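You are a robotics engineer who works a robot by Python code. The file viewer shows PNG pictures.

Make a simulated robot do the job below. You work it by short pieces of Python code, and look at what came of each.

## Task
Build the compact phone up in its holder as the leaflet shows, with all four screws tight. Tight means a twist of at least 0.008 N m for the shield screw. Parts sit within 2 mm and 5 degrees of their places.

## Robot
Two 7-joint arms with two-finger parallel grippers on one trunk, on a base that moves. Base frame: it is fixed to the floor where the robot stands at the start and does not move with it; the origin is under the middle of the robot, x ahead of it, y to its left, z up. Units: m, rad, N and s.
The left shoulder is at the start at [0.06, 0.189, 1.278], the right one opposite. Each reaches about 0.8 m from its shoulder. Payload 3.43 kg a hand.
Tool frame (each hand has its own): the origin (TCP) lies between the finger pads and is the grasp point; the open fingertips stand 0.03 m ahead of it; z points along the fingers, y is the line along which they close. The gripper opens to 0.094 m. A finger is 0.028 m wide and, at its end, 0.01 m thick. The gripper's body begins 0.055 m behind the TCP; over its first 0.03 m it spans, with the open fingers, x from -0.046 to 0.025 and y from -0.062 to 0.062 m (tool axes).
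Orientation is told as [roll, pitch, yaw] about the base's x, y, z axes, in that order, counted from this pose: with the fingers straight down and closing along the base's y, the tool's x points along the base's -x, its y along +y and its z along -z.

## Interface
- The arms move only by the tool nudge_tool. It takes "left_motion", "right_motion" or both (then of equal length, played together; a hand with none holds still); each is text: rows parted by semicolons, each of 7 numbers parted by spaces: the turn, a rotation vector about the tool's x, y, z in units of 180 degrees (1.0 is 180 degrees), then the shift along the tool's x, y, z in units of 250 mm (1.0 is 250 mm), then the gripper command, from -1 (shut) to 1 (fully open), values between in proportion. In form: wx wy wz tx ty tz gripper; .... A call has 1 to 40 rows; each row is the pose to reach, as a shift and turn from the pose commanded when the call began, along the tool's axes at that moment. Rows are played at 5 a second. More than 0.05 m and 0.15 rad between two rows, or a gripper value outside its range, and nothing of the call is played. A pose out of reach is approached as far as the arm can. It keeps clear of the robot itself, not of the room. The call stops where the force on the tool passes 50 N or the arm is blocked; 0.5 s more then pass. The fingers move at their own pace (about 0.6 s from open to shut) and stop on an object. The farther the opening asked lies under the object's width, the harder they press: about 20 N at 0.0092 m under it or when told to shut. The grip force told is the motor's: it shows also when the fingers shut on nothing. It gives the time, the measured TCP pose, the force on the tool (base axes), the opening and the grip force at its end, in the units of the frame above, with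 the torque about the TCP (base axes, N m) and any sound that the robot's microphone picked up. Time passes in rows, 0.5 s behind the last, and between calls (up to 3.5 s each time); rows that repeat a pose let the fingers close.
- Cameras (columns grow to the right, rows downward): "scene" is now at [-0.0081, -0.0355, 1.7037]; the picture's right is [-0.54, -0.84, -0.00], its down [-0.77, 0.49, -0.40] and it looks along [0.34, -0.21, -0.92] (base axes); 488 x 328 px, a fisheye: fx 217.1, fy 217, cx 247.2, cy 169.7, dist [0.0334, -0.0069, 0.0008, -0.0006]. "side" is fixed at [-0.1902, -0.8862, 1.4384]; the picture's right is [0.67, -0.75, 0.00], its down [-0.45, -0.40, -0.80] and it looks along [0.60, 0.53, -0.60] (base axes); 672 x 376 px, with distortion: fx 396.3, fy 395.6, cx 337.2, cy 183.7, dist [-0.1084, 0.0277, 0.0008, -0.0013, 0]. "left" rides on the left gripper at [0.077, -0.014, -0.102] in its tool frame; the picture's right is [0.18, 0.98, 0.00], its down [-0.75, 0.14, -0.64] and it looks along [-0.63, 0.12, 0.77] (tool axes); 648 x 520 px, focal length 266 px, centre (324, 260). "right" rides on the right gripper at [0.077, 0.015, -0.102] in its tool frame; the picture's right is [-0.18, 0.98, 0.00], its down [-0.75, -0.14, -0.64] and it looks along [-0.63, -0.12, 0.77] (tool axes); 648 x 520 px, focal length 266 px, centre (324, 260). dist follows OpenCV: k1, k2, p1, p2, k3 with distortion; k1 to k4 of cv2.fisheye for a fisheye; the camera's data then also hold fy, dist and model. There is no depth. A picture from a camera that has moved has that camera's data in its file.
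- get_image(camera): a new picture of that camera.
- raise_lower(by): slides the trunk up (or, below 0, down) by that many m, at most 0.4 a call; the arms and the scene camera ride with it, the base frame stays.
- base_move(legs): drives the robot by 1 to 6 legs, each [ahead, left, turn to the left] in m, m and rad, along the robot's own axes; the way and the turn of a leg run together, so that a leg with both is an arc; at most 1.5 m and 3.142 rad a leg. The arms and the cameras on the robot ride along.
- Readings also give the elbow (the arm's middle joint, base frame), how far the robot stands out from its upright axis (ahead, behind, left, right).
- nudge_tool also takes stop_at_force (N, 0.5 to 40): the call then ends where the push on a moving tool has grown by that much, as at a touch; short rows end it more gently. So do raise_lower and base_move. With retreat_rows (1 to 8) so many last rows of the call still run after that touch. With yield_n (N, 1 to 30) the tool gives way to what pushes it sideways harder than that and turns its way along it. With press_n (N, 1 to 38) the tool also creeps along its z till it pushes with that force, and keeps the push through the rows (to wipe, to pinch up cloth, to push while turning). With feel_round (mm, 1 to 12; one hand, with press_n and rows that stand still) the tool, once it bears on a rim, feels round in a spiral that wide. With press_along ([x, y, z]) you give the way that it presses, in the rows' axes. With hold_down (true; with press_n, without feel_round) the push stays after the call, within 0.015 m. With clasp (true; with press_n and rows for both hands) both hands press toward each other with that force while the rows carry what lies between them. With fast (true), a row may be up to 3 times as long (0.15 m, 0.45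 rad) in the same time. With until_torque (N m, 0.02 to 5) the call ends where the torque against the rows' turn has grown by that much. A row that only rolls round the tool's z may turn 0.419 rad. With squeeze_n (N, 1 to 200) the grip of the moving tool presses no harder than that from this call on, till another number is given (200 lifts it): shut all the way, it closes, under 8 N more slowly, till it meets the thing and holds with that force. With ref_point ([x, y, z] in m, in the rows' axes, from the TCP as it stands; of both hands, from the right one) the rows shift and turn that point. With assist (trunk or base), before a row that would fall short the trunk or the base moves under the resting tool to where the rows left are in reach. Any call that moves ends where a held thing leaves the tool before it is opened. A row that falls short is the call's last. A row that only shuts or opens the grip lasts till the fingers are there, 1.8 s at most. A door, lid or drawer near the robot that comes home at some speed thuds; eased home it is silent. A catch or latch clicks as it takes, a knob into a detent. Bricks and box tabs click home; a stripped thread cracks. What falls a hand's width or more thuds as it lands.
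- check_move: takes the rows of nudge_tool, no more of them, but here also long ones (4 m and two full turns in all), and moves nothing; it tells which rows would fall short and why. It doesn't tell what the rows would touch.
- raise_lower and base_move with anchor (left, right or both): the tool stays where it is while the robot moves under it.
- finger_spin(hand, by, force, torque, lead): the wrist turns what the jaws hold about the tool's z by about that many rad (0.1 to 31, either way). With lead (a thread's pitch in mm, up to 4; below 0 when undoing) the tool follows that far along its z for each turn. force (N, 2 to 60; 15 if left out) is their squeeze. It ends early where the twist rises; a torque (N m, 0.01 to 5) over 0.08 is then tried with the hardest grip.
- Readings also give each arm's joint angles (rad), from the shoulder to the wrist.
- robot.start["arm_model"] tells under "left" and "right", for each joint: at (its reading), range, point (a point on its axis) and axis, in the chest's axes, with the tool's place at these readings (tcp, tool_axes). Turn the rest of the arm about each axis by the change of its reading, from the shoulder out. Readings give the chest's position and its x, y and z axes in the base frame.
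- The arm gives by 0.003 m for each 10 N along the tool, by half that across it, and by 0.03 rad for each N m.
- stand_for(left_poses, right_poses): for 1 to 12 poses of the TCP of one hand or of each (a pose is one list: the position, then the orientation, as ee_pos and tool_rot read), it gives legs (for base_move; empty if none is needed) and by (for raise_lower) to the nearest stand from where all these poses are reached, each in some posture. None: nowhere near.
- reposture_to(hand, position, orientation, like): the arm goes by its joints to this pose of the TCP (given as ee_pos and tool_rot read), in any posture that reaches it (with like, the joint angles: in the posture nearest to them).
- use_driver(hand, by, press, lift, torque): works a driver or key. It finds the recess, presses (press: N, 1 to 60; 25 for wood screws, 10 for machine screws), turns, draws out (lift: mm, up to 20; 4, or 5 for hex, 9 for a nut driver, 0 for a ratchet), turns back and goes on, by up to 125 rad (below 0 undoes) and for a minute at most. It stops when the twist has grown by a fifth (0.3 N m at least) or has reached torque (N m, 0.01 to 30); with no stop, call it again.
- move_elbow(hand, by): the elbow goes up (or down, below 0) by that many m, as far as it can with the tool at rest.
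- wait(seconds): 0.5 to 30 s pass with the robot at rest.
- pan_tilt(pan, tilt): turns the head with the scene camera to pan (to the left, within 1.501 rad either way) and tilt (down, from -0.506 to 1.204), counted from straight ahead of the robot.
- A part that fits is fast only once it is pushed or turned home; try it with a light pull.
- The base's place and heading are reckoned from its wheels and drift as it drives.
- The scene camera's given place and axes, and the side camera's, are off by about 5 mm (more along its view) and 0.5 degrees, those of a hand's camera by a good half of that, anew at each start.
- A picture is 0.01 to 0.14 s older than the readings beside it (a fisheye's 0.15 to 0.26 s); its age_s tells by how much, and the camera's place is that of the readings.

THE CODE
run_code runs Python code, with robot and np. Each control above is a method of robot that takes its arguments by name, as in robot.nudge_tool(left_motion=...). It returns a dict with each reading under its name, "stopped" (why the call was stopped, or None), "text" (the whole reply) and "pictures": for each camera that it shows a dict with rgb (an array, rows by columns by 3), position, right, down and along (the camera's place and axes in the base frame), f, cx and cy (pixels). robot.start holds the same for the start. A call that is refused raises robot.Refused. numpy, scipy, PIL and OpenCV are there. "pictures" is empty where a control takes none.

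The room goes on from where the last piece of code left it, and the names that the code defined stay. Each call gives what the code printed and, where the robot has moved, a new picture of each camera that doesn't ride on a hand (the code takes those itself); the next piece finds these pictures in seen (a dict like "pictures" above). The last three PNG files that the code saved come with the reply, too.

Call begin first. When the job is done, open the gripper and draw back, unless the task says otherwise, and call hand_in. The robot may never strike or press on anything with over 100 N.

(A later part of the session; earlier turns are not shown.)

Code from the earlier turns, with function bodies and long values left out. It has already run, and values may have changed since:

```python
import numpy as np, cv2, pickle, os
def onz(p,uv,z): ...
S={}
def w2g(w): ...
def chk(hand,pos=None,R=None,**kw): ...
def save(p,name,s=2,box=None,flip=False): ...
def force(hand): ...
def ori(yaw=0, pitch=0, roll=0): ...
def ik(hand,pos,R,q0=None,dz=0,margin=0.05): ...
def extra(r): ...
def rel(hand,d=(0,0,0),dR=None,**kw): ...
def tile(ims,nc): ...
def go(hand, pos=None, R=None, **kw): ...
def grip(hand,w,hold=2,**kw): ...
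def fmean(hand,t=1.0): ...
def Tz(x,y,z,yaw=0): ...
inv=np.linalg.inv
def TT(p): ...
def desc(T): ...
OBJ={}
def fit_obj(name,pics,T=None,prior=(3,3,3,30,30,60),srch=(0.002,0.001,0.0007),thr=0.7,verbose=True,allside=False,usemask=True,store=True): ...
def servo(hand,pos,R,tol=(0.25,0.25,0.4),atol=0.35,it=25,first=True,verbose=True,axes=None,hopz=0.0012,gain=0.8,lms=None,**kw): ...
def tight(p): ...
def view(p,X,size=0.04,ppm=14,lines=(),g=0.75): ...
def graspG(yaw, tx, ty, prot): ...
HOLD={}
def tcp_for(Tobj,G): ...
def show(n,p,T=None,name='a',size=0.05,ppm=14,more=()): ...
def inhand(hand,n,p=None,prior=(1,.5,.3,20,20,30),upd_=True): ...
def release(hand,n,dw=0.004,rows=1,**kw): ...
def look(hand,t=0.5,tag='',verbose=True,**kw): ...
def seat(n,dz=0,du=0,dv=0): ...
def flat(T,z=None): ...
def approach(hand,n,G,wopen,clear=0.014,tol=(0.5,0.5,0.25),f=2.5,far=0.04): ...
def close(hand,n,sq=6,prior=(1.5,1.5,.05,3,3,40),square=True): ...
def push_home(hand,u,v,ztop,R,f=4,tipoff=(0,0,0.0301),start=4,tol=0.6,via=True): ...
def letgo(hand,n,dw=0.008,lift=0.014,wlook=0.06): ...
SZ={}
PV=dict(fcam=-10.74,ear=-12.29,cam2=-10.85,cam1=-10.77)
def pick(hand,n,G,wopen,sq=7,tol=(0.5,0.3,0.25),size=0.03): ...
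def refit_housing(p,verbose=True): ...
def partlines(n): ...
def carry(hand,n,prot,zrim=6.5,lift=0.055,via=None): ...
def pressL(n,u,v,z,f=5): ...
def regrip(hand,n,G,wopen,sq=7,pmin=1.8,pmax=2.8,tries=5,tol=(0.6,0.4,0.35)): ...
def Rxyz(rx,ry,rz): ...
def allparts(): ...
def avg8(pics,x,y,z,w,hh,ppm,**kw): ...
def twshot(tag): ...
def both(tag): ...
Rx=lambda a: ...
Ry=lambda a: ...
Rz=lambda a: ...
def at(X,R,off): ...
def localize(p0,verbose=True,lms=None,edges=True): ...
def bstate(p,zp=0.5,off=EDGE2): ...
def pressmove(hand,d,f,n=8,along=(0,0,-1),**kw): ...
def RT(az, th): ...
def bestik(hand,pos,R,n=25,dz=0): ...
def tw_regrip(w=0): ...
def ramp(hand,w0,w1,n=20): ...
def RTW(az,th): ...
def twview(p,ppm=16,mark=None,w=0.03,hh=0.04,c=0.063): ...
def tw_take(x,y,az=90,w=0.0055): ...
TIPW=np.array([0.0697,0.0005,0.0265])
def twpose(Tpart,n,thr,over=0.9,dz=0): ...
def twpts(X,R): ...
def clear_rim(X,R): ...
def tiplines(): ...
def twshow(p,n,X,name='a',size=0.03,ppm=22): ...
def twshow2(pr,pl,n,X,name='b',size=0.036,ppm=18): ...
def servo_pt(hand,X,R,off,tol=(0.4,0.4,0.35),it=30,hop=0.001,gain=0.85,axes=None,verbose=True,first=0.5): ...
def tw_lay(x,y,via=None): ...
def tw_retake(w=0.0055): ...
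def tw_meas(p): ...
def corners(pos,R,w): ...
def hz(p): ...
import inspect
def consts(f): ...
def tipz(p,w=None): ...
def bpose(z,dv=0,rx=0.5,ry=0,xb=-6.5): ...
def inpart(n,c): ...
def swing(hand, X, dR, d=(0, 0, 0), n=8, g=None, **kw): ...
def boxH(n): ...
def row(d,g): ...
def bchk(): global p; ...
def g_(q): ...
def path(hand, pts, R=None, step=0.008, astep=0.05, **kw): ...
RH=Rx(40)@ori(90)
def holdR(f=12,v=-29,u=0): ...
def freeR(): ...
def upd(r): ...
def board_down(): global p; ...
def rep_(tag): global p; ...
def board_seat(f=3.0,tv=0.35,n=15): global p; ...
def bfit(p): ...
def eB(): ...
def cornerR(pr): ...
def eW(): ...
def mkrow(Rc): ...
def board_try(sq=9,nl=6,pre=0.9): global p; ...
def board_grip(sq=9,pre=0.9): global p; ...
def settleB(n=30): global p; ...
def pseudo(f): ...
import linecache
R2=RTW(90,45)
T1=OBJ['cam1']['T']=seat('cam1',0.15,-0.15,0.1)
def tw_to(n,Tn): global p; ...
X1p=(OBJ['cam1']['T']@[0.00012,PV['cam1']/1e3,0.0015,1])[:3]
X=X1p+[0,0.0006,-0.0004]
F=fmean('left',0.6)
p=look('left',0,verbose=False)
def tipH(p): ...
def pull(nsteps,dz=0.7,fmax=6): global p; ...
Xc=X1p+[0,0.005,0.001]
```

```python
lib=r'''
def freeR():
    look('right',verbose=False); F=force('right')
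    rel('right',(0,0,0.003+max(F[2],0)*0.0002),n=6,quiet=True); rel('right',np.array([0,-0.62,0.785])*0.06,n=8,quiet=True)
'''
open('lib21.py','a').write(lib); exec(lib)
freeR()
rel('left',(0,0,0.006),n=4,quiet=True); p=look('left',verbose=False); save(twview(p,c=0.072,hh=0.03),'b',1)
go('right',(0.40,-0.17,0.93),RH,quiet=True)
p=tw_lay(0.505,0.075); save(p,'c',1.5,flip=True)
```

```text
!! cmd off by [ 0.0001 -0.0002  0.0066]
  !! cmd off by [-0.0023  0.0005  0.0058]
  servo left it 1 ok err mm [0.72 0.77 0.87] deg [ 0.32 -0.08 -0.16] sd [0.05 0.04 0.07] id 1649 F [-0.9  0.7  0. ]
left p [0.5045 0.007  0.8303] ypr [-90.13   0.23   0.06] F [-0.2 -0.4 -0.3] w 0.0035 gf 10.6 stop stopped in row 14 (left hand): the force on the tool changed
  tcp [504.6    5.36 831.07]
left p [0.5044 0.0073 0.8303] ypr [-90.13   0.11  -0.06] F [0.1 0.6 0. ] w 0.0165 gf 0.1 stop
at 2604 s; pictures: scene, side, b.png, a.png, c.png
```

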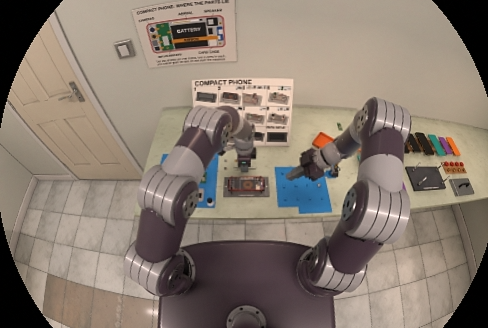

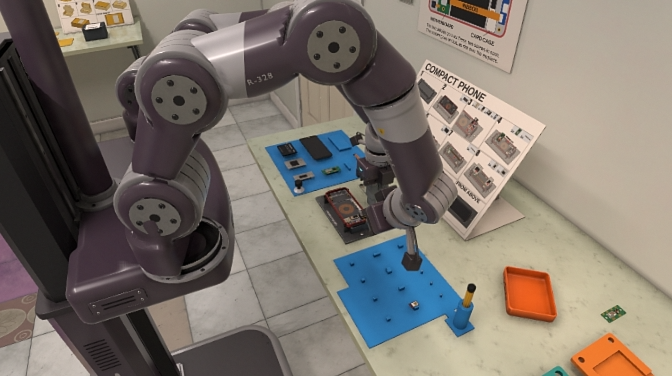

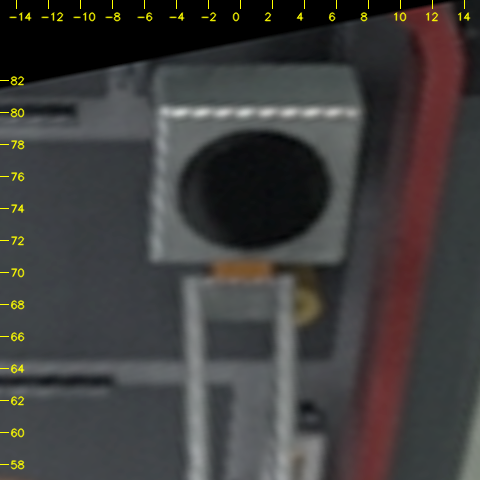

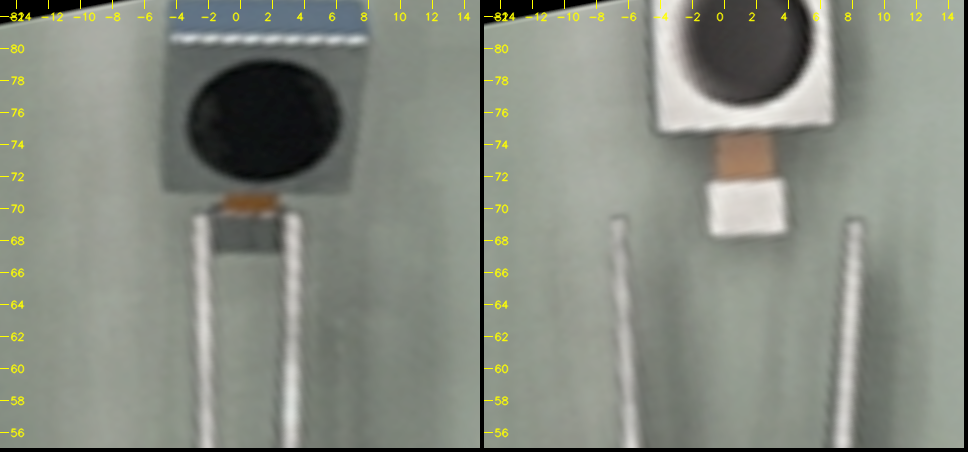

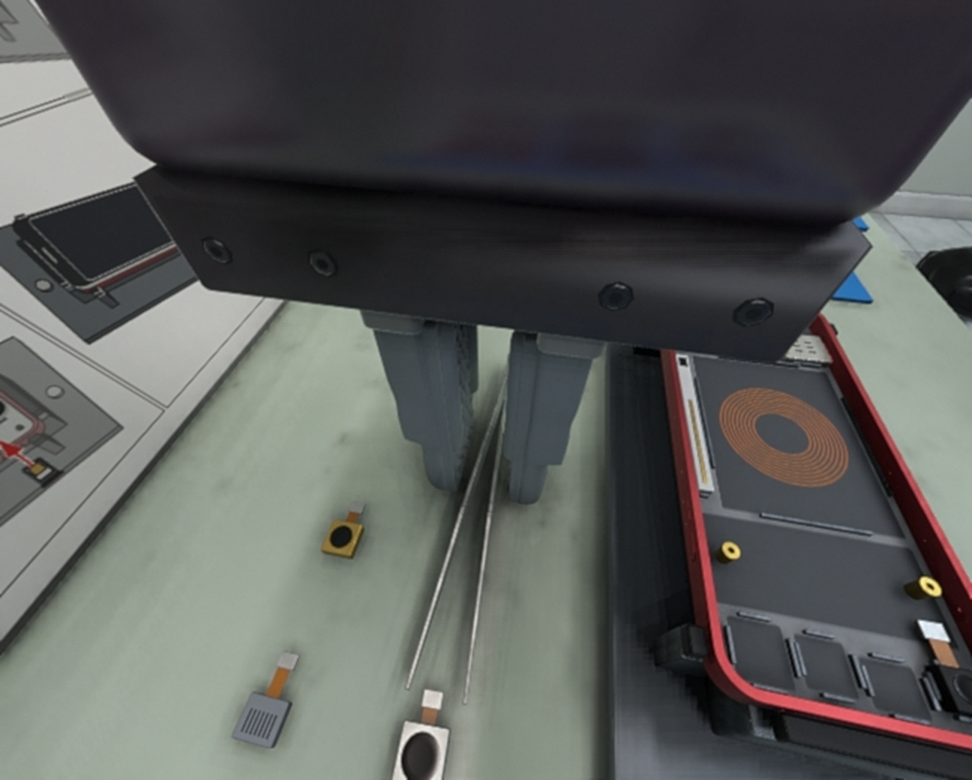

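```python
p0,p1=tw_retake(); print(S['left_gripper_width'],S['left_gripper_force'])
rel('left',[0,0,0.045],step=0.012,quiet=True)
Tf=OBJ['fcam']['T']=seat('fcam',0.04,0.03,-0.04); Xfp=(Tf@[0,PV['fcam']/1e3,0.0015,1])[:3]
go('left',[0.45,0.045,0.935],RTW(90,22),step=0.012,astep=0.05,quiet=True)
go('left',at(Xfp+[0,0.03,0.03],R2,TIPW),R2,step=0.012,astep=0.05,quiet=True)
p=look('left'); pa=p
go('right',(0.42,-0.06,0.89),RH,quiet=True); look('right',verbose=False)
holdR(12)
Xfp=tw_to('fcam',Tf); OBJ['fcam']['T']=seat('fcam',0.04,0.03,-0.04); twshow(p,'fcam',Xfp,name='c')
save(tile([twview(p1),twview(pa)],2),'b',1)
```

```text
left p [0.5044 0.0066 0.8304] ypr [-90.13   0.11  -0.06] F [ 0.6  0.5 -0.3] w 0.0052 gf 0.9 stop 
  tip z 0.026760347073686463
0.0052 1.3
  loc left 1655 n 78 med 0.09 d [-0.67  0.53 -0.62  0.02  0.67 -1.17] sd [0.07 0.08 0.05] tcp [399.36  43.39 925.9 ] [-89.79  45.03   0.27]
  !! cmd off by [-0.0038 -0.0004  0.0063]
right p [ 0.4177 -0.0391  0.8589] ypr [89.84 39.94 -0.23] F [0.4 0.1 0.2] w 0.0005 gf 15.7 stop stopped in row 8 (right hand): the force on the tool changed
  touch corner [ -0.82 -29.65   0.05] True
  hold [-1.9  0.4 11.9] ['right_still pressing with: 12']
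  servo left it 1 ok err mm [-0.67  0.15 -0.58] deg [-0.01 -0.03 -0.16] sd [0.06 0.07 0.04] id 1660 F [-0.3 -0.  -0.3]
  housing xyz [419.07  -1.55 825.8 ] rx 0.00 ry 0.00 yaw -0.13 n 9
  tips rel. plug (part axes) [-0.48  3.01  4.92]
at 2628 s; pictures: scene, side, c.png, b.png
```

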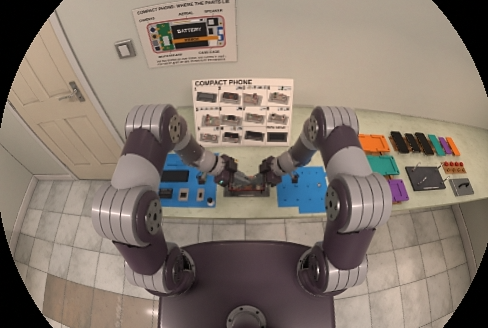

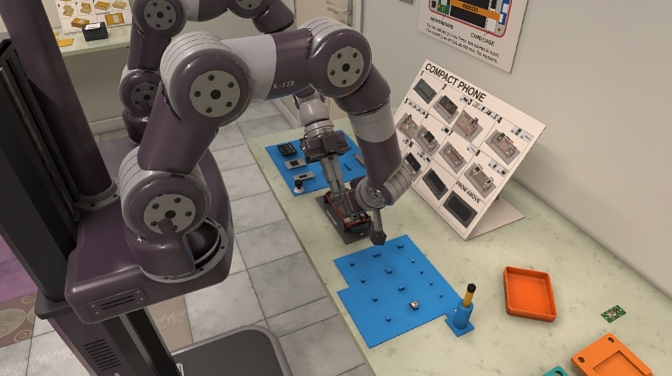

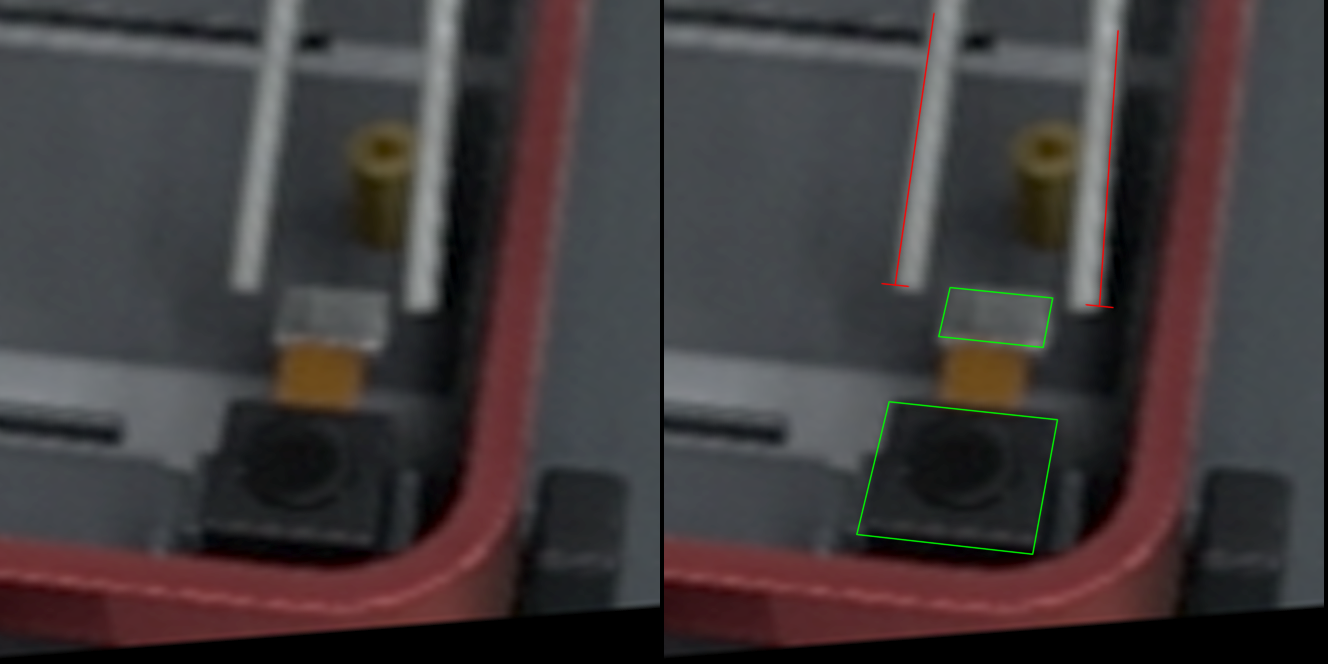

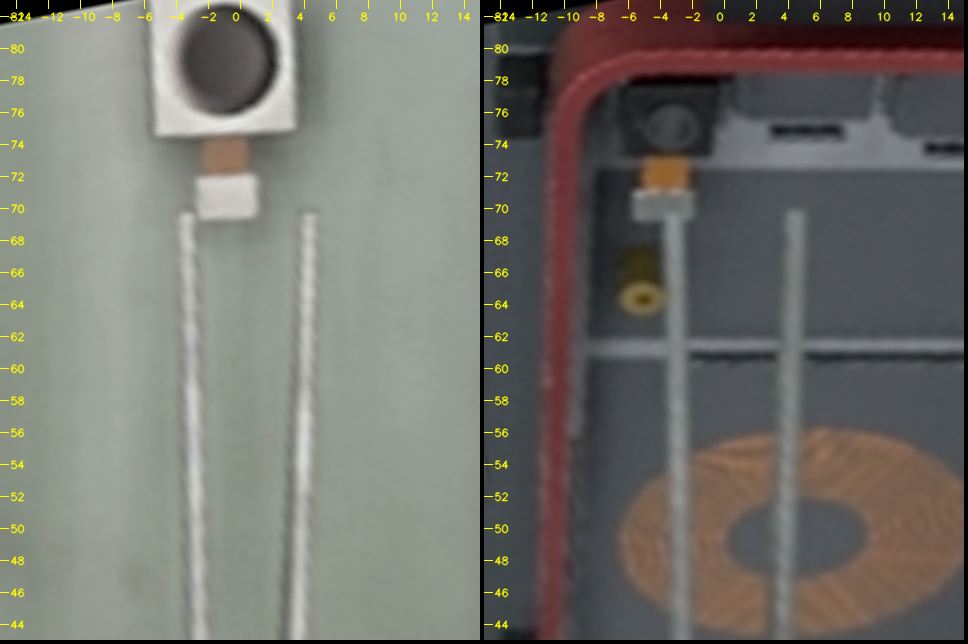

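```python
GAPW=7.7; TIPW[0]=0.0699
Xfp=(OBJ['fcam']['T']@[0.0001,PV['fcam']/1e3,0.0015,1])[:3]; X=Xfp+[0,0.0005,-0.0003]
p=servo_pt('left',X+[0,0,0.0022],R2,TIPW,tol=(0.3,0.6,0.5),hop=0.0006)
p=servo_pt('left',X,R2,TIPW,tol=(0.35,0.45,0.35),hop=0.0008)
twshow(p,'fcam',Xfp,name='b')
if np.abs(force('left')).max()<2:
    grip('left',0,hold=6,squeeze_n=9); F=fmean('left',0.6); p=look('left',0,verbose=False); print(F)
    Xc=Xfp+[0,0.005,0.001]
    if S['left_gripper_width']>0.0031: pull(5)
```

```text
servo_pt it 10 ok err [-0.03  0.08 -0.37] F [ 0.5 -0.6 -0.1]
  servo_pt it 8 ok err [ 0.11 -0.33 -0.27] F [-0.6  0.8  0.2]
  tips rel. plug (part axes) [ 0.21  0.17 -0.57]
  >> heard: click
left p [0.3967 0.0128 0.8955] ypr [-90.47  45.15   0.29] F [1.4 0.3 0.3] w 0.0034 gf 8.5 stop 
[0.6692 0.2917 0.13  ]
0 tip [-20.51  45.2    1.01] F [ 0.93  0.35 -0.38] w 0.0034 9.0 R [-2.5 -0.  12.1] ['right_still pressing with: 12']
  >> heard: pop
1 tip [-20.07  45.33   2.42] F [-0.24 -0.04 -0.16] w 0.0034 9.2 R [-2.6  0.8  9.9] ['right_still pressing with: 12', 'heard: pop']
2 tip [-20.35  44.34   2.75] F [-0.12  0.34 -0.16] w 0.0034 8.5 R [-0.8  1.4 10.6] ['right_still pressing with: 12']
3 tip [-20.79  45.48   3.61] F [-0.41  0.25  0.12] w 0.0034 8.4 R [-1.1  0.5 11.8] ['right_still pressing with: 12']
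4 tip [-21.16  45.69   4.82] F [-0.13  0.29 -0.01] w 0.0034 8.3 R [-2.2  1.1 11.5] ['right_still pressing with: 12']
at 2650 s; pictures: scene, side, b.png, c.png
```

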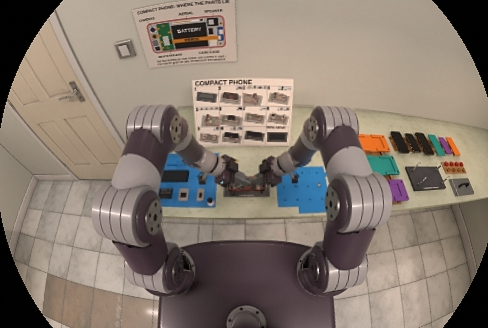

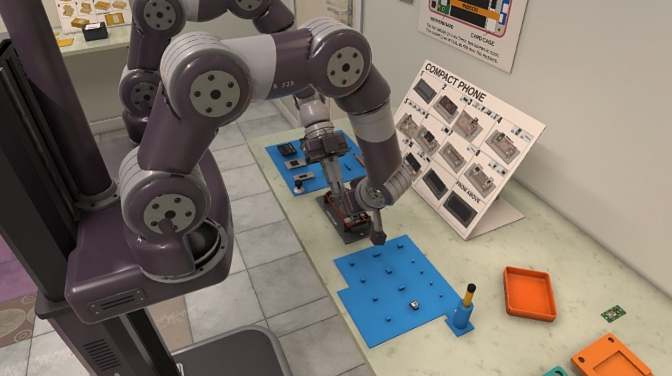

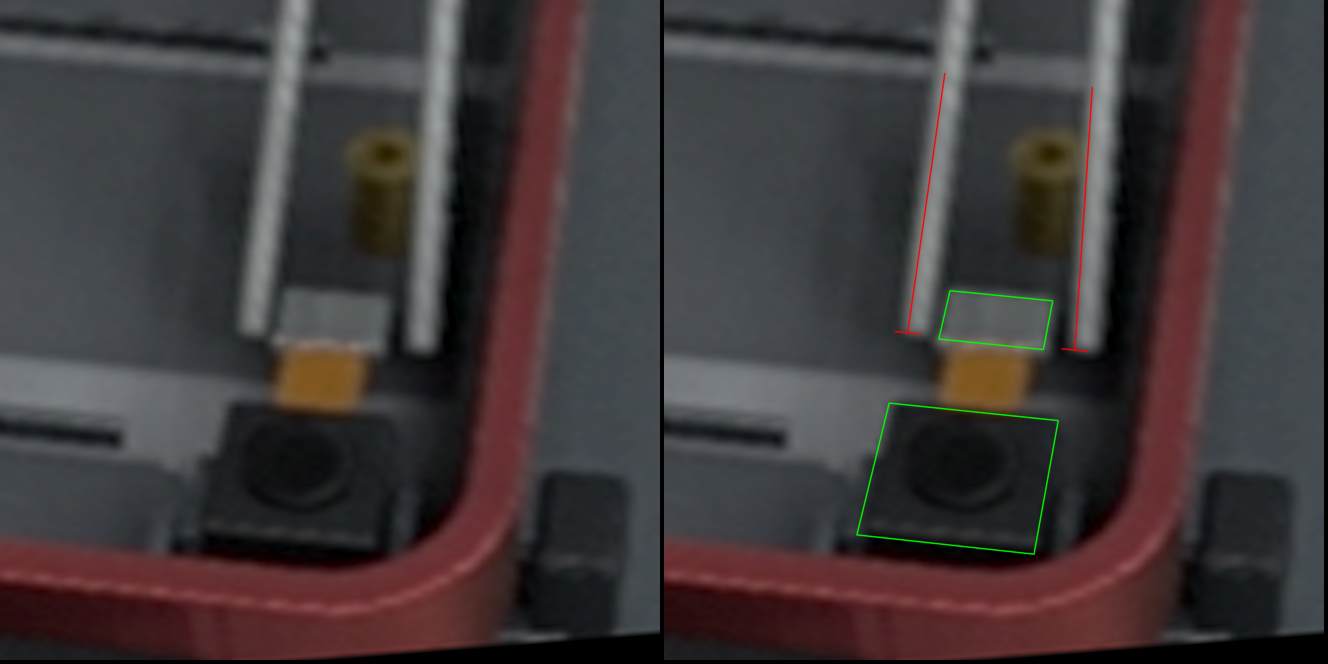

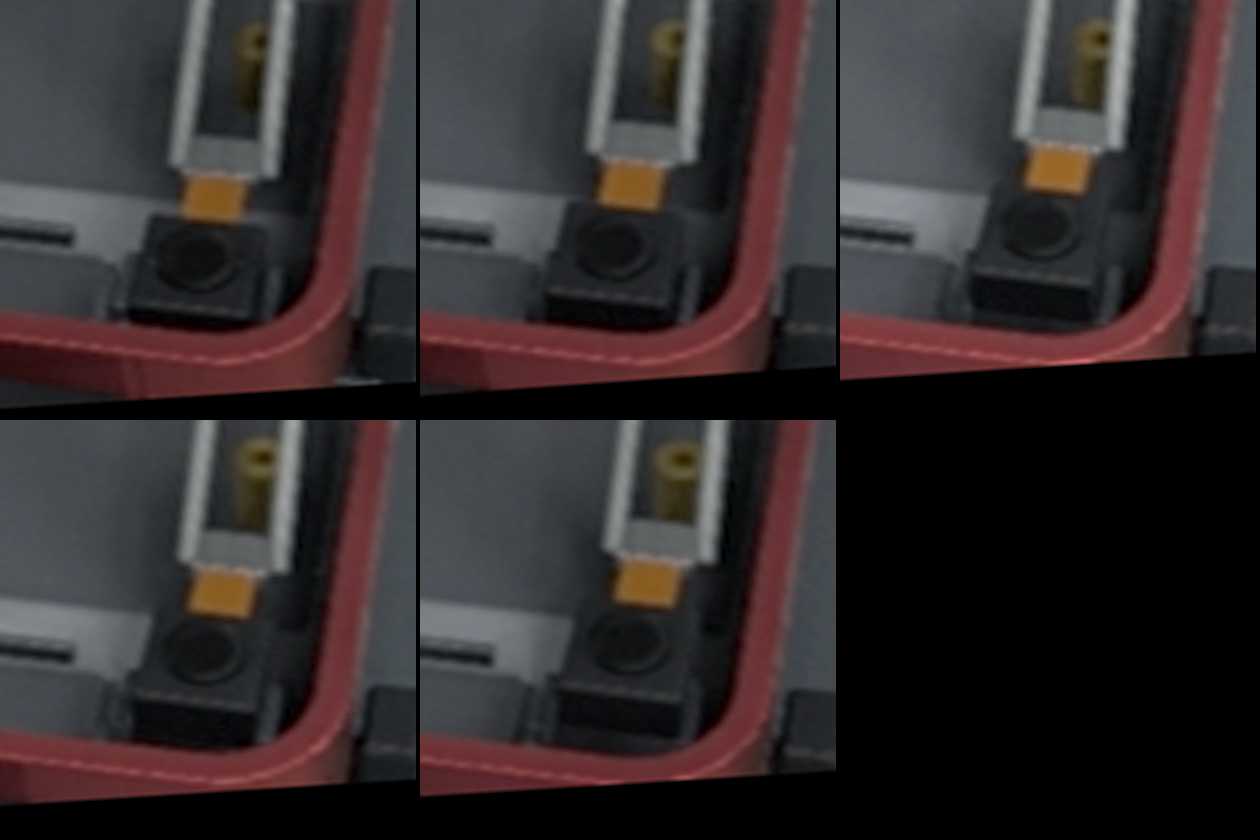

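```python
lib=r'''
def freeR():
    look('right',verbose=False); F=force('right')
    rel('right',(0,0,0.005+max(F[2],0)*0.0003),n=6,quiet=True); look('right',verbose=False); rel('right',np.array([0,-0.62,0.785])*0.06,n=8,quiet=True)
'''
open('lib21.py','a').write(lib); exec(lib)
freeR()
rel('left',(0.0005,0,0.006),n=4,quiet=True)
go('right',(0.38,-0.26,0.94),ori(90),quiet=True)
p=tw_lay(0.505,0.035); save(p,'c',1.5,flip=True)
RQ=RTW(6.4,0); TQ=np.array([0.479,-0.129,0.8343])-RQ@[0.0698,0,0]; print(TQ, chk('left',TQ+[0,0,0.03],RQ), ik('left',TQ,RQ))
```

```text
servo left it 1 ok err mm [0.55 0.29 0.41] deg [-0.01  0.23 -0.08] sd [0.04 0.03 0.05] id 1690 F [-0.2  0.1  0. ]
left p [ 0.5046 -0.0361  0.8314] ypr [-90.01  -0.06  -0.29] F [-0.2  0.7  0. ] w 0.0034 gf 8.6 stop stopped in row 12 (left hand): the force on the tool changed
  tcp [504.46 -35.37 830.94]
left p [ 0.506  -0.0349  0.8297] ypr [-89.95  -0.23   0.17] F [ 0.6 -0.7 -0.2] w 0.0165 gf 0.1 stop 
[ 0.4096 -0.1368  0.8343] every row is in reach (array([-0.7505,  0.9296,  0.3353,  1.2346, -0.0026,  0.6417, -2.2753]), np.float64(8.422075184050042e-05), np.float64(0.00013168650378008552))
at 2673 s; pictures: scene, side, a.png, c.png
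```

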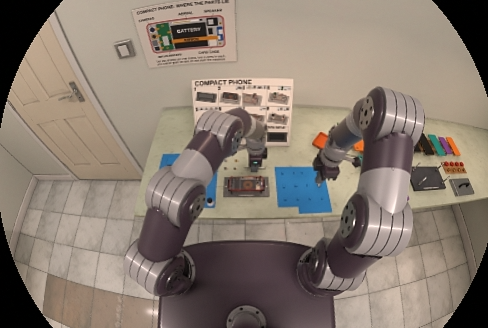

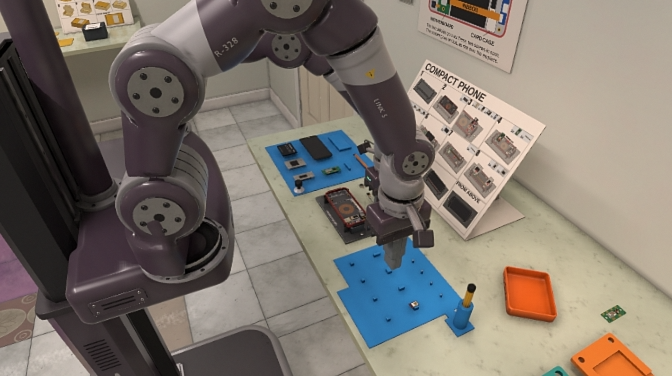

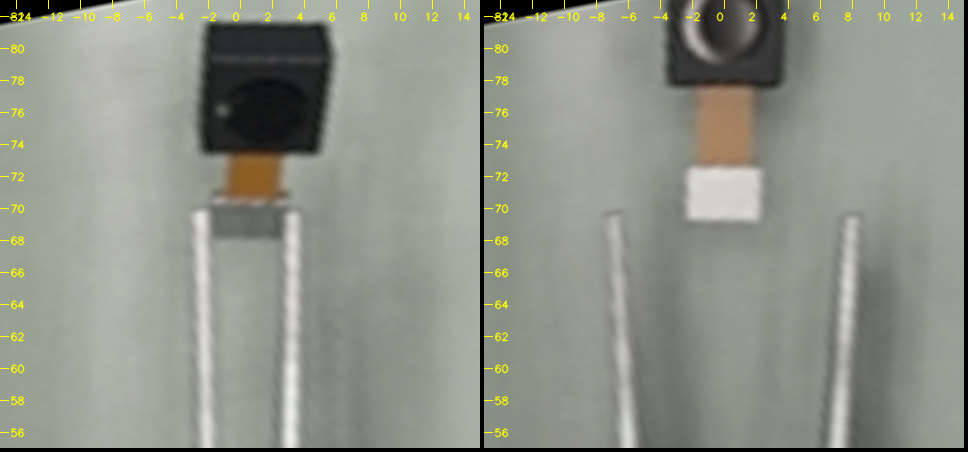

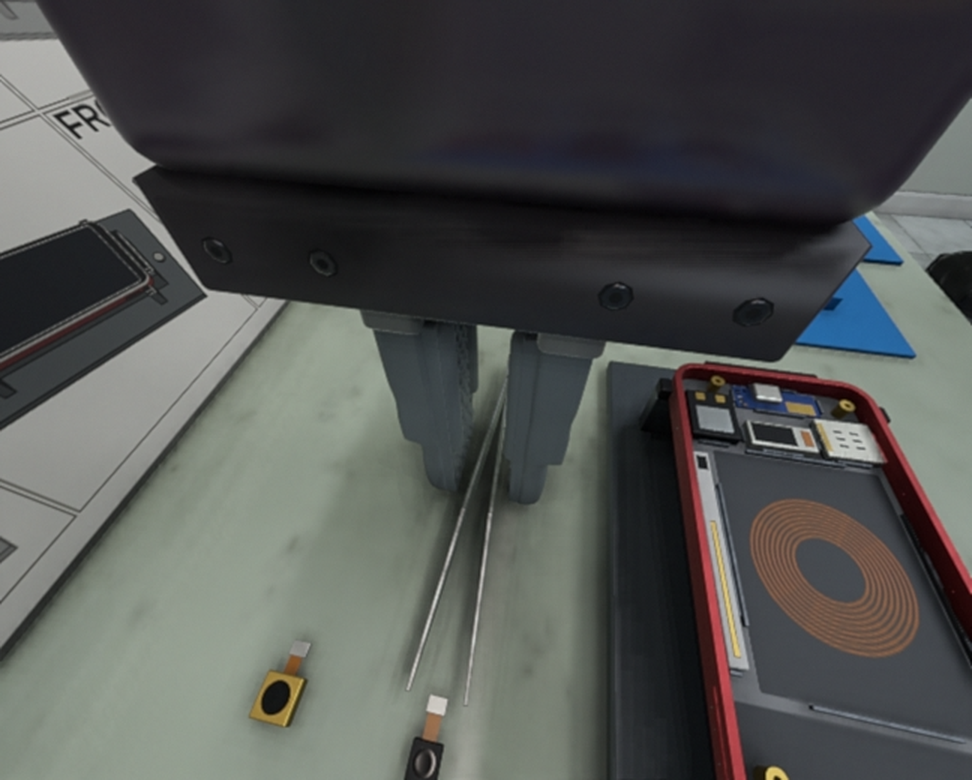

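```python
go('right',(0.36,-0.32,0.97),ori(90),quiet=True)
p0,p1=tw_retake(); print(S['left_gripper_width'],S['left_gripper_force'])
grip('left',0,hold=5,squeeze_n=5)
rel('left',[0,0,0.02],step=0.008,quiet=True)
go('left',[0.46,-0.11,0.885],RTW(50,0),step=0.012,astep=0.06,quiet=True)
TQ[2]=0.80285+0.00435+TIPW[2]-0.0003; print(TQ)
go('left',TQ+[0,0,0.03],RQ,step=0.012,astep=0.06,quiet=True)
p=servo('left',TQ+[0,0,0.008],RQ,tol=(1,1,1),step=0.006); save(p,'b',1.5,flip=True)
go('left',TQ+[0,0,-0.0005],RQ,step=0.0007,stop_at_force=1.5,quiet=True,ok=True)
p=look('left',verbose=False); print('  tcp',np.round(p['tcpv'][0]*1e3,2))
grip('left',0.016,hold=3); rel('left',(0,0,0.03),n=8,quiet=True); p=look('left',verbose=False); save(p,'c',1.5,flip=True)
```

```text
left p [ 0.5046 -0.0361  0.8317] ypr [-89.95  -0.29   0.17] F [-0.2 -0.1 -0.3] w 0.0051 gf 1.1 stop 
  tip z 0.026887856564547064
0.0051 0.2
  >> heard: click
left p [ 0.5043 -0.0335  0.8636] ypr [-90.01  -0.11   0.06] F [ 0.4 -0.   0.6] w 0.0017 gf 6.1 stop 
[ 0.4096 -0.1368  0.8338]
  servo left it 0 ok err mm [-0.02 -0.2  -0.3 ] deg [-0.3   0.15  0.17] sd [0.04 0.03 0.04] id 1701 F [0.1 0.4 0.1]
left p [ 0.4094 -0.1388  0.8412] ypr [-173.5     0.17    0.34] F [ 0.7  0.2 -0.4] w 0.0017 gf 5.8 stop stopped in row 2 (left hand): the force on the tool changed 
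  tcp [ 409.3  -136.71  840.9 ]
left p [ 0.4095 -0.1368  0.841 ] ypr [-173.67    0.29    0.17] F [0.8 0.1 0.5] w 0.0155 gf 0.1 stop
at 2699 s; pictures: scene, side, b.png, c.png
```

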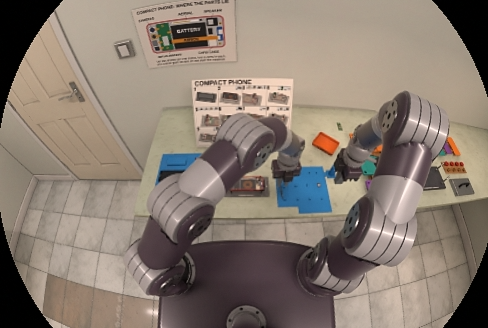

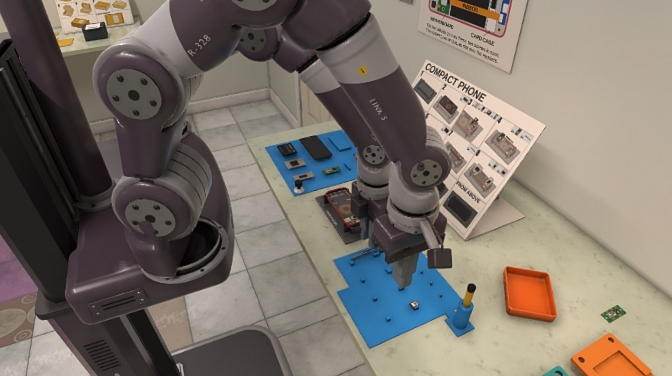

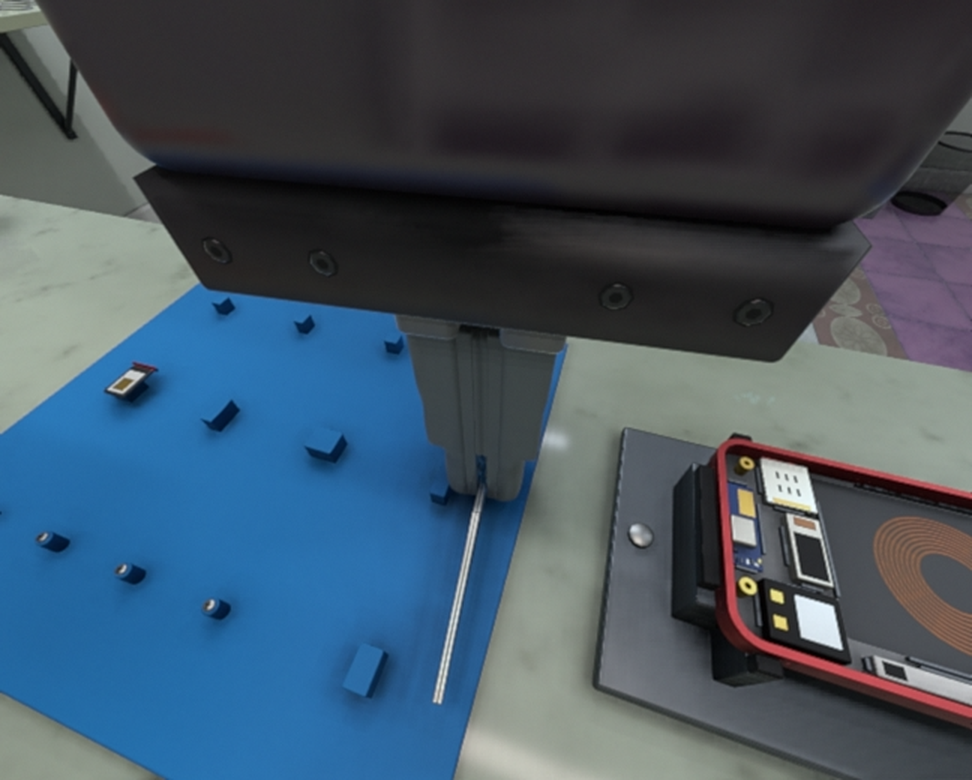

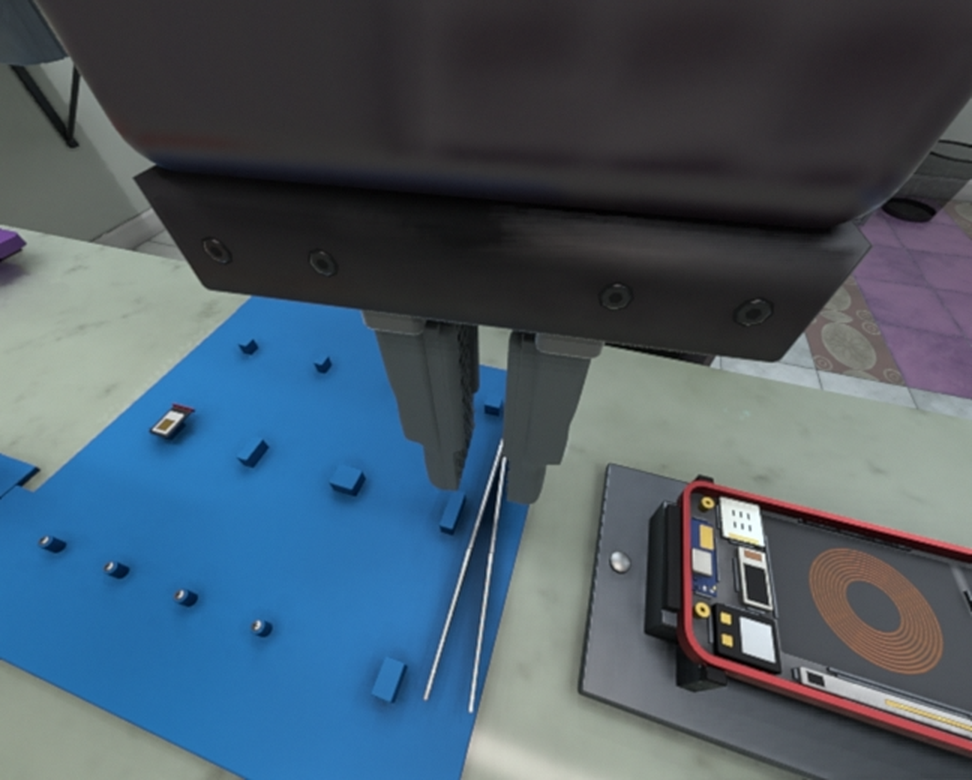

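```python
for uv in [(428,698),(472,711),(503,440)]:
    u_=(648-1)-(uv[0]/1.5); v_=(520-1)-(uv[1]/1.5); print(np.round(onz(p,(u_,v_),0.8072)*1e3,1))
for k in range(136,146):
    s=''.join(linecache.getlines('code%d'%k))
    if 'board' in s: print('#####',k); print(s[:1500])
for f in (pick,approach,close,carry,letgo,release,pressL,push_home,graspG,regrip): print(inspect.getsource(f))
```

```text
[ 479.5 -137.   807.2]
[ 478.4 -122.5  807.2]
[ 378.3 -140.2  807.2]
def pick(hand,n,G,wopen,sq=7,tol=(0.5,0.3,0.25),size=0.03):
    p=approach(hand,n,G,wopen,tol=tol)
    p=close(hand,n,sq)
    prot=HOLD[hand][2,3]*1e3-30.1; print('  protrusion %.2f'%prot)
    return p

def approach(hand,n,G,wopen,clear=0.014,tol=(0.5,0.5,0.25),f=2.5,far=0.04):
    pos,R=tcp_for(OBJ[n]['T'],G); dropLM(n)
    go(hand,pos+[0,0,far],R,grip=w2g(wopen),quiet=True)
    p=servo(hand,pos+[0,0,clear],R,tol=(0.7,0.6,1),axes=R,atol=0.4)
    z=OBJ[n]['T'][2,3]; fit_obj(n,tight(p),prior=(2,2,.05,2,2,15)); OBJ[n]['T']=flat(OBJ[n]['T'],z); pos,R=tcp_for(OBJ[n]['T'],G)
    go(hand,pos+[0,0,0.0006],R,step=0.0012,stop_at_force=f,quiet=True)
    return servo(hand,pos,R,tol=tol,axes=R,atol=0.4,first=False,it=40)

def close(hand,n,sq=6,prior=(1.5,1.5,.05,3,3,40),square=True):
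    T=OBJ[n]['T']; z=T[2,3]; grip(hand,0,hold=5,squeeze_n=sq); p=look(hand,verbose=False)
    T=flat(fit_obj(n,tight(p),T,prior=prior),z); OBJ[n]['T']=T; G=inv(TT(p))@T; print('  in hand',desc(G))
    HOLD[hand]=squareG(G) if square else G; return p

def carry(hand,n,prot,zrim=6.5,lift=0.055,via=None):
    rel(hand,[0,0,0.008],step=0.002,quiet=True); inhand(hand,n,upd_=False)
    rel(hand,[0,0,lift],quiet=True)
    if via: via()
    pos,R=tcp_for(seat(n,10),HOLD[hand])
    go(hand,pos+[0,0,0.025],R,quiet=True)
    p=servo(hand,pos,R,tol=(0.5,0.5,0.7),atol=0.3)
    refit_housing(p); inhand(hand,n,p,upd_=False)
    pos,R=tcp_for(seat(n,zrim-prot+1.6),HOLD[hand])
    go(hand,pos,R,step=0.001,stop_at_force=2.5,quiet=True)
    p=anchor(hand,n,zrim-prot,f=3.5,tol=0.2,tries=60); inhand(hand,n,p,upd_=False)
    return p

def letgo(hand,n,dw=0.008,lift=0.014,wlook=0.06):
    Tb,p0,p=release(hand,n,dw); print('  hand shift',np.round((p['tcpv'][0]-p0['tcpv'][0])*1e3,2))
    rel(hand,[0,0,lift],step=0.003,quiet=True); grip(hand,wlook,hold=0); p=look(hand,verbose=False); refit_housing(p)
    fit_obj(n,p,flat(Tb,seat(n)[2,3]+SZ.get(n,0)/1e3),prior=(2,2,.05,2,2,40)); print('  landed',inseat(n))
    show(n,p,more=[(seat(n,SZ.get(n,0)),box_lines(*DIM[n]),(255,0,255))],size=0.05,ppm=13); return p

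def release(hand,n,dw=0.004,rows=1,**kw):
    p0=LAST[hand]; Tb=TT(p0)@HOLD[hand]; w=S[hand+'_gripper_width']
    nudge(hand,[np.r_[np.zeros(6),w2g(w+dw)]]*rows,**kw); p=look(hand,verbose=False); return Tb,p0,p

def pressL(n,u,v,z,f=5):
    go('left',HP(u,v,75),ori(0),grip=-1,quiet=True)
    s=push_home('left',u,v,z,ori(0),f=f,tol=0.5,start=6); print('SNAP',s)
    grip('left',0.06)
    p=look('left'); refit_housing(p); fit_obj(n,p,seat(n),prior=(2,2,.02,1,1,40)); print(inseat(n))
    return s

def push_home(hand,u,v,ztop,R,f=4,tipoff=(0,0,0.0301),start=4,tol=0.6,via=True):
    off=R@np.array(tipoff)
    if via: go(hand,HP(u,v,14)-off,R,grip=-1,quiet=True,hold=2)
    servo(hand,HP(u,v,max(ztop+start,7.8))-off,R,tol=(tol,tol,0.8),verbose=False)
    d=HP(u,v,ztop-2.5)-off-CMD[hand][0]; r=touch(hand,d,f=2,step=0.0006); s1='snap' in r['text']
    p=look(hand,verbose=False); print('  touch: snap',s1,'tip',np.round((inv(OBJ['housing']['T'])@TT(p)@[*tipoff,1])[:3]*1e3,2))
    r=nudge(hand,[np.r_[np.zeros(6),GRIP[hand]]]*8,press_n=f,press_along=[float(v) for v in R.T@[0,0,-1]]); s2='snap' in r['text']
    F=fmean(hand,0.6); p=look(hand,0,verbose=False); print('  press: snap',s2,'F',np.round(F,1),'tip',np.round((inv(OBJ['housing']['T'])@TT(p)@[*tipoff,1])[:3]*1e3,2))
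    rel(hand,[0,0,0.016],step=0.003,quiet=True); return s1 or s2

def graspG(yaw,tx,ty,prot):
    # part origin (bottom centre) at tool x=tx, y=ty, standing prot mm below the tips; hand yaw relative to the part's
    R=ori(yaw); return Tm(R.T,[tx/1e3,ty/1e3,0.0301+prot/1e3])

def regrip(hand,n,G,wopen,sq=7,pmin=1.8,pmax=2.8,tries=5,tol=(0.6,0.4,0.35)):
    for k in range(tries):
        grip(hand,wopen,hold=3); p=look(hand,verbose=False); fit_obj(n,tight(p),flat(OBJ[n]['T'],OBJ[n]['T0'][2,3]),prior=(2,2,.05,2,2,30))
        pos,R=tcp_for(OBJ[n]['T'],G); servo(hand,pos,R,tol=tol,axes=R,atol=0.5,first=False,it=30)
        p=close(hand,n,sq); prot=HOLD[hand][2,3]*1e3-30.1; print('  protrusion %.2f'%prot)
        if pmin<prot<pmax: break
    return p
at 2699 s; pictures: none, as the robot has not moved
```

```python
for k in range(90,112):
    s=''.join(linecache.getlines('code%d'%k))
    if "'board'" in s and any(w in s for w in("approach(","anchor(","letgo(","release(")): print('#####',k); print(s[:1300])
print(SZ)
go('left',(0.44,-0.05,0.90),ori(-120),grip=1,quiet=True)
V=[]
for (x,y,z,yw) in [(0.50,0.03,0.875,-90),(0.525,0.06,0.87,-45),(0.53,0.06,0.87,0)]:
    go('left',(x,y,z),ori(yw),quiet=True); p=look('left',verbose=False); V.append(tight(p))
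for n,(x,y) in dict(ear=(0.5462,0.086),cam2=(0.5447,0.0425),cam1=(0.5058,0.0862),fcam=(0.5060,0.0465)).items():
    T=fit_obj(n,V,Tz(x,y,0.8),prior=(2,2,.02,1,1,60),srch=(0.003,0.0015,0.0007)); OBJ[n]['T']=flat(T,0.8)
A=[view(q,[0.525,0.062,0.802],0.075,8.5,[(OBJ[n]['T'],partlines(n),(0,255,0)) for n in('ear','cam2','cam1','fcam')]) for q in V[:2]]
save(tile(A,2),'c',1)
```

```text
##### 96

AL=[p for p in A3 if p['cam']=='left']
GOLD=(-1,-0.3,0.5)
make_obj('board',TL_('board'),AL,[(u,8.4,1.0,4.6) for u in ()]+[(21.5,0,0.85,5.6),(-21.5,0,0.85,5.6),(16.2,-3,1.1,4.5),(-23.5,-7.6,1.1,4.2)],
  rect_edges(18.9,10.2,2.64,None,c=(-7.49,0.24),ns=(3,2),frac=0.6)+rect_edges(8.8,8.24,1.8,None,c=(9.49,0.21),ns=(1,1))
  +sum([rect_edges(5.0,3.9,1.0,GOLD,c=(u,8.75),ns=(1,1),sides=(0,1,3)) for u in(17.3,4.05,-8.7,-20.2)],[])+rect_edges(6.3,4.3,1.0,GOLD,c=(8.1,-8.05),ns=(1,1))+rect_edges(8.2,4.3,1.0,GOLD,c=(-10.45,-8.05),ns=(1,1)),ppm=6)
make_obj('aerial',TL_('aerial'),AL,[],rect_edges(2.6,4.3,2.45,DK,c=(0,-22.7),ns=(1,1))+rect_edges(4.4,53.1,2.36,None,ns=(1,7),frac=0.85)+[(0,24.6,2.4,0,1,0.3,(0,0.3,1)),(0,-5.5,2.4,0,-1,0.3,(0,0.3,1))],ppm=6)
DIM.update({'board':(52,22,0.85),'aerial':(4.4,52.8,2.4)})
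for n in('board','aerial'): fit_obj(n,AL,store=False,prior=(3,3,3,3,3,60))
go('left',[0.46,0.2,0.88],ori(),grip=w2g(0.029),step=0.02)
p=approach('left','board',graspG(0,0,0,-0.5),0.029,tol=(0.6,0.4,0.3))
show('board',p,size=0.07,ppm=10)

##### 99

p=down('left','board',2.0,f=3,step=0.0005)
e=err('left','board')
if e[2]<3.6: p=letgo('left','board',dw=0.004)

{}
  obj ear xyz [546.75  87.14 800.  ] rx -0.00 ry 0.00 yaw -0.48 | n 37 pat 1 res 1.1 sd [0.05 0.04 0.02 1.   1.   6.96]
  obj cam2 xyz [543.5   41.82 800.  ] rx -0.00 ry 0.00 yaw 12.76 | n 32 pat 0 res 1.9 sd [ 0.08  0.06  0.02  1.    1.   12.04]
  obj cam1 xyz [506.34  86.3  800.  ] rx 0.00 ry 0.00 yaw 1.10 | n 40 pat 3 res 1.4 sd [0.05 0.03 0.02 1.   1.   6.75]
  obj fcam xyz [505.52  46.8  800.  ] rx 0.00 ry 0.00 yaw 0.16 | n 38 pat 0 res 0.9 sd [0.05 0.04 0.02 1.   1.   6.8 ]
at 2708 s; pictures: scene, side, c.png
```

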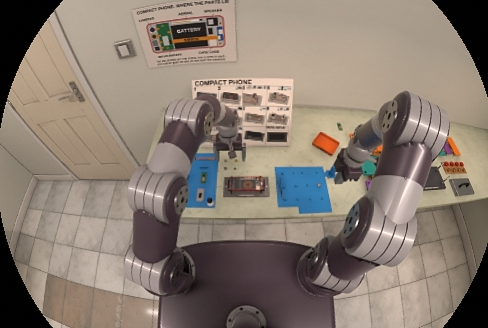

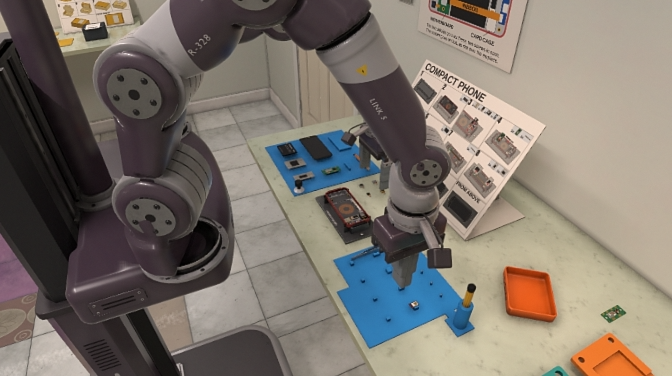

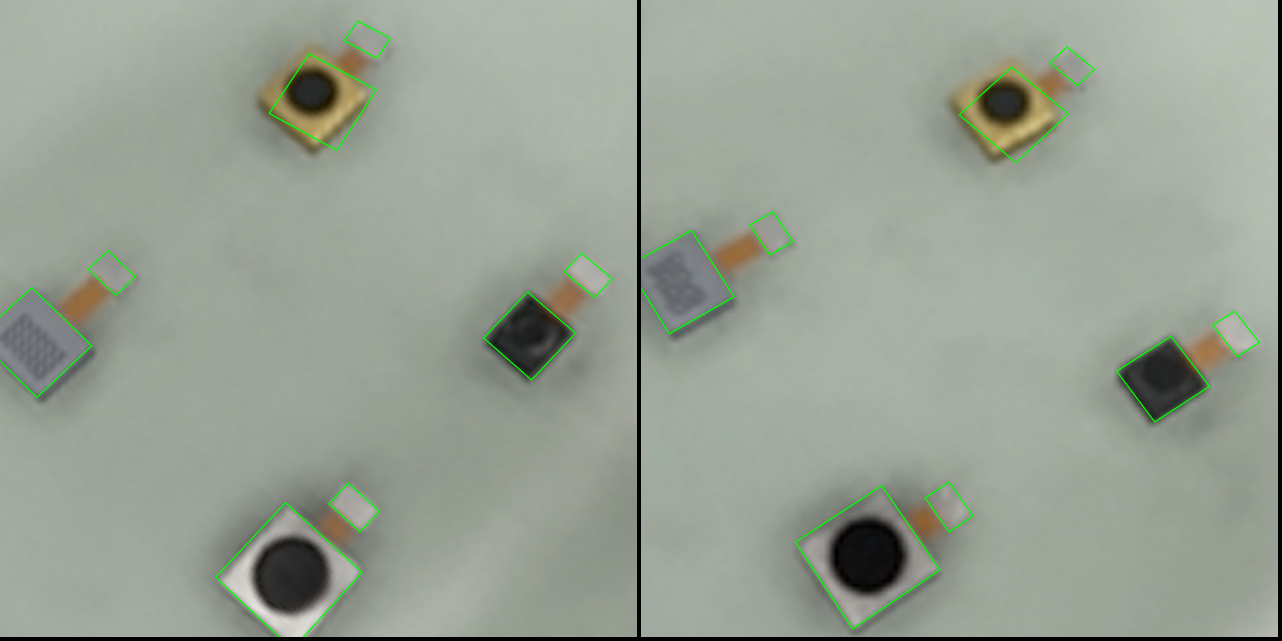

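```python
go('left',[0.46,0.17,0.89],ori(),grip=w2g(0.029),quiet=True)
OBJ['board']['T']=flat(OBJ['board']['T'],0.811)
p=approach('left','board',graspG(0,0,0,-0.6),0.029,tol=(0.6,0.4,0.3))
p=close('left','board',sq=7); print(desc(HOLD['left']))
rel('left',[0,0,0.004],step=0.001,quiet=True); p=inhand('left','board',upd_=False)
G2=inv(TT(p))@OBJ['board']['T']
assert np.abs(G2[:3,3]-HOLD['left'][:3,3]).max()<0.0006
rel('left',[0,0,0.04],step=0.008,quiet=True)
go('left',*tcp_for(seat('board',27),HOLD['left']),step=0.02,quiet=True)
p=servo('left',*tcp_for(seat('board',9),HOLD['left']),tol=(0.4,0.4,1),atol=0.25); refit_housing(p); inhand('left','board',p,upd_=False)
show('board',p,size=0.07,ppm=9,name='c')
```

```text
servo left it 3 ok err mm [ 0.61 -0.23 -0.31] deg [0.12 0.08 0.05] sd [0.03 0.02 0.02] id 1710 F [-0.  -0.7 -0.4]
  obj board xyz [456.96 172.5  811.01] rx 0.01 ry -0.01 yaw -0.17 | n 33 pat 3 res 0.4 sd [0.04 0.03 0.05 1.96 1.82 1.8 ]
  servo left it 10 ok err mm [-0.03  0.22  0.1 ] deg [ 0.19 -0.16  0.07] sd [0.02 0.02 0.02] id 1721 F [-0.4  0.5 -0.1]
left p [0.4569 0.1728 0.8407] ypr [-0.17 -0.06  0.06] F [-0.1  2.   1. ] w 0.0217 gf 6.4 stop 
  obj board xyz [456.85 172.65 811.01] rx -0.15 ry -0.02 yaw -0.30 | n 29 pat 3 res 0.9 sd [0.04 0.03 0.05 2.87 2.5  1.91]
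  in hand xyz [-0.27  0.22 28.92] rx 179.96 ry -0.02 yaw -179.79
xyz [-0.27  0.22 28.92] rx 180.00 ry -0.03 yaw -180.00
  obj board xyz [457.28 172.52 814.85] rx -1.69 ry -0.13 yaw -0.44 | n 29 pat 3 res 0.4 sd [0.14 0.04 0.25 8.35 5.3  1.93]
  in hand xyz [-0.22  0.15 28.69] rx 178.32 ry 0.10 yaw -179.68 w 0.0217
  servo left it 1 ok err mm [ 0.24 -0.27 -0.77] deg [0.01 0.08 0.03] sd [0.03 0.03 0.02] id 1725 F [-0.3  0.4  0.4]
  housing xyz [419.25  -1.59 825.8 ] rx 0.00 ry 0.00 yaw -0.05 n 14
  obj board xyz [419.23  34.57 834.25] rx -1.71 ry 0.06 yaw -0.38 | n 31 pat 4 res 0.4 sd [0.14 0.04 0.25 8.05 4.76 1.71]
  in hand xyz [-0.25  0.17 28.7 ] rx 178.28 ry -0.00 yaw -179.72 w 0.0217
at 2734 s; pictures: scene, side, c.png
```

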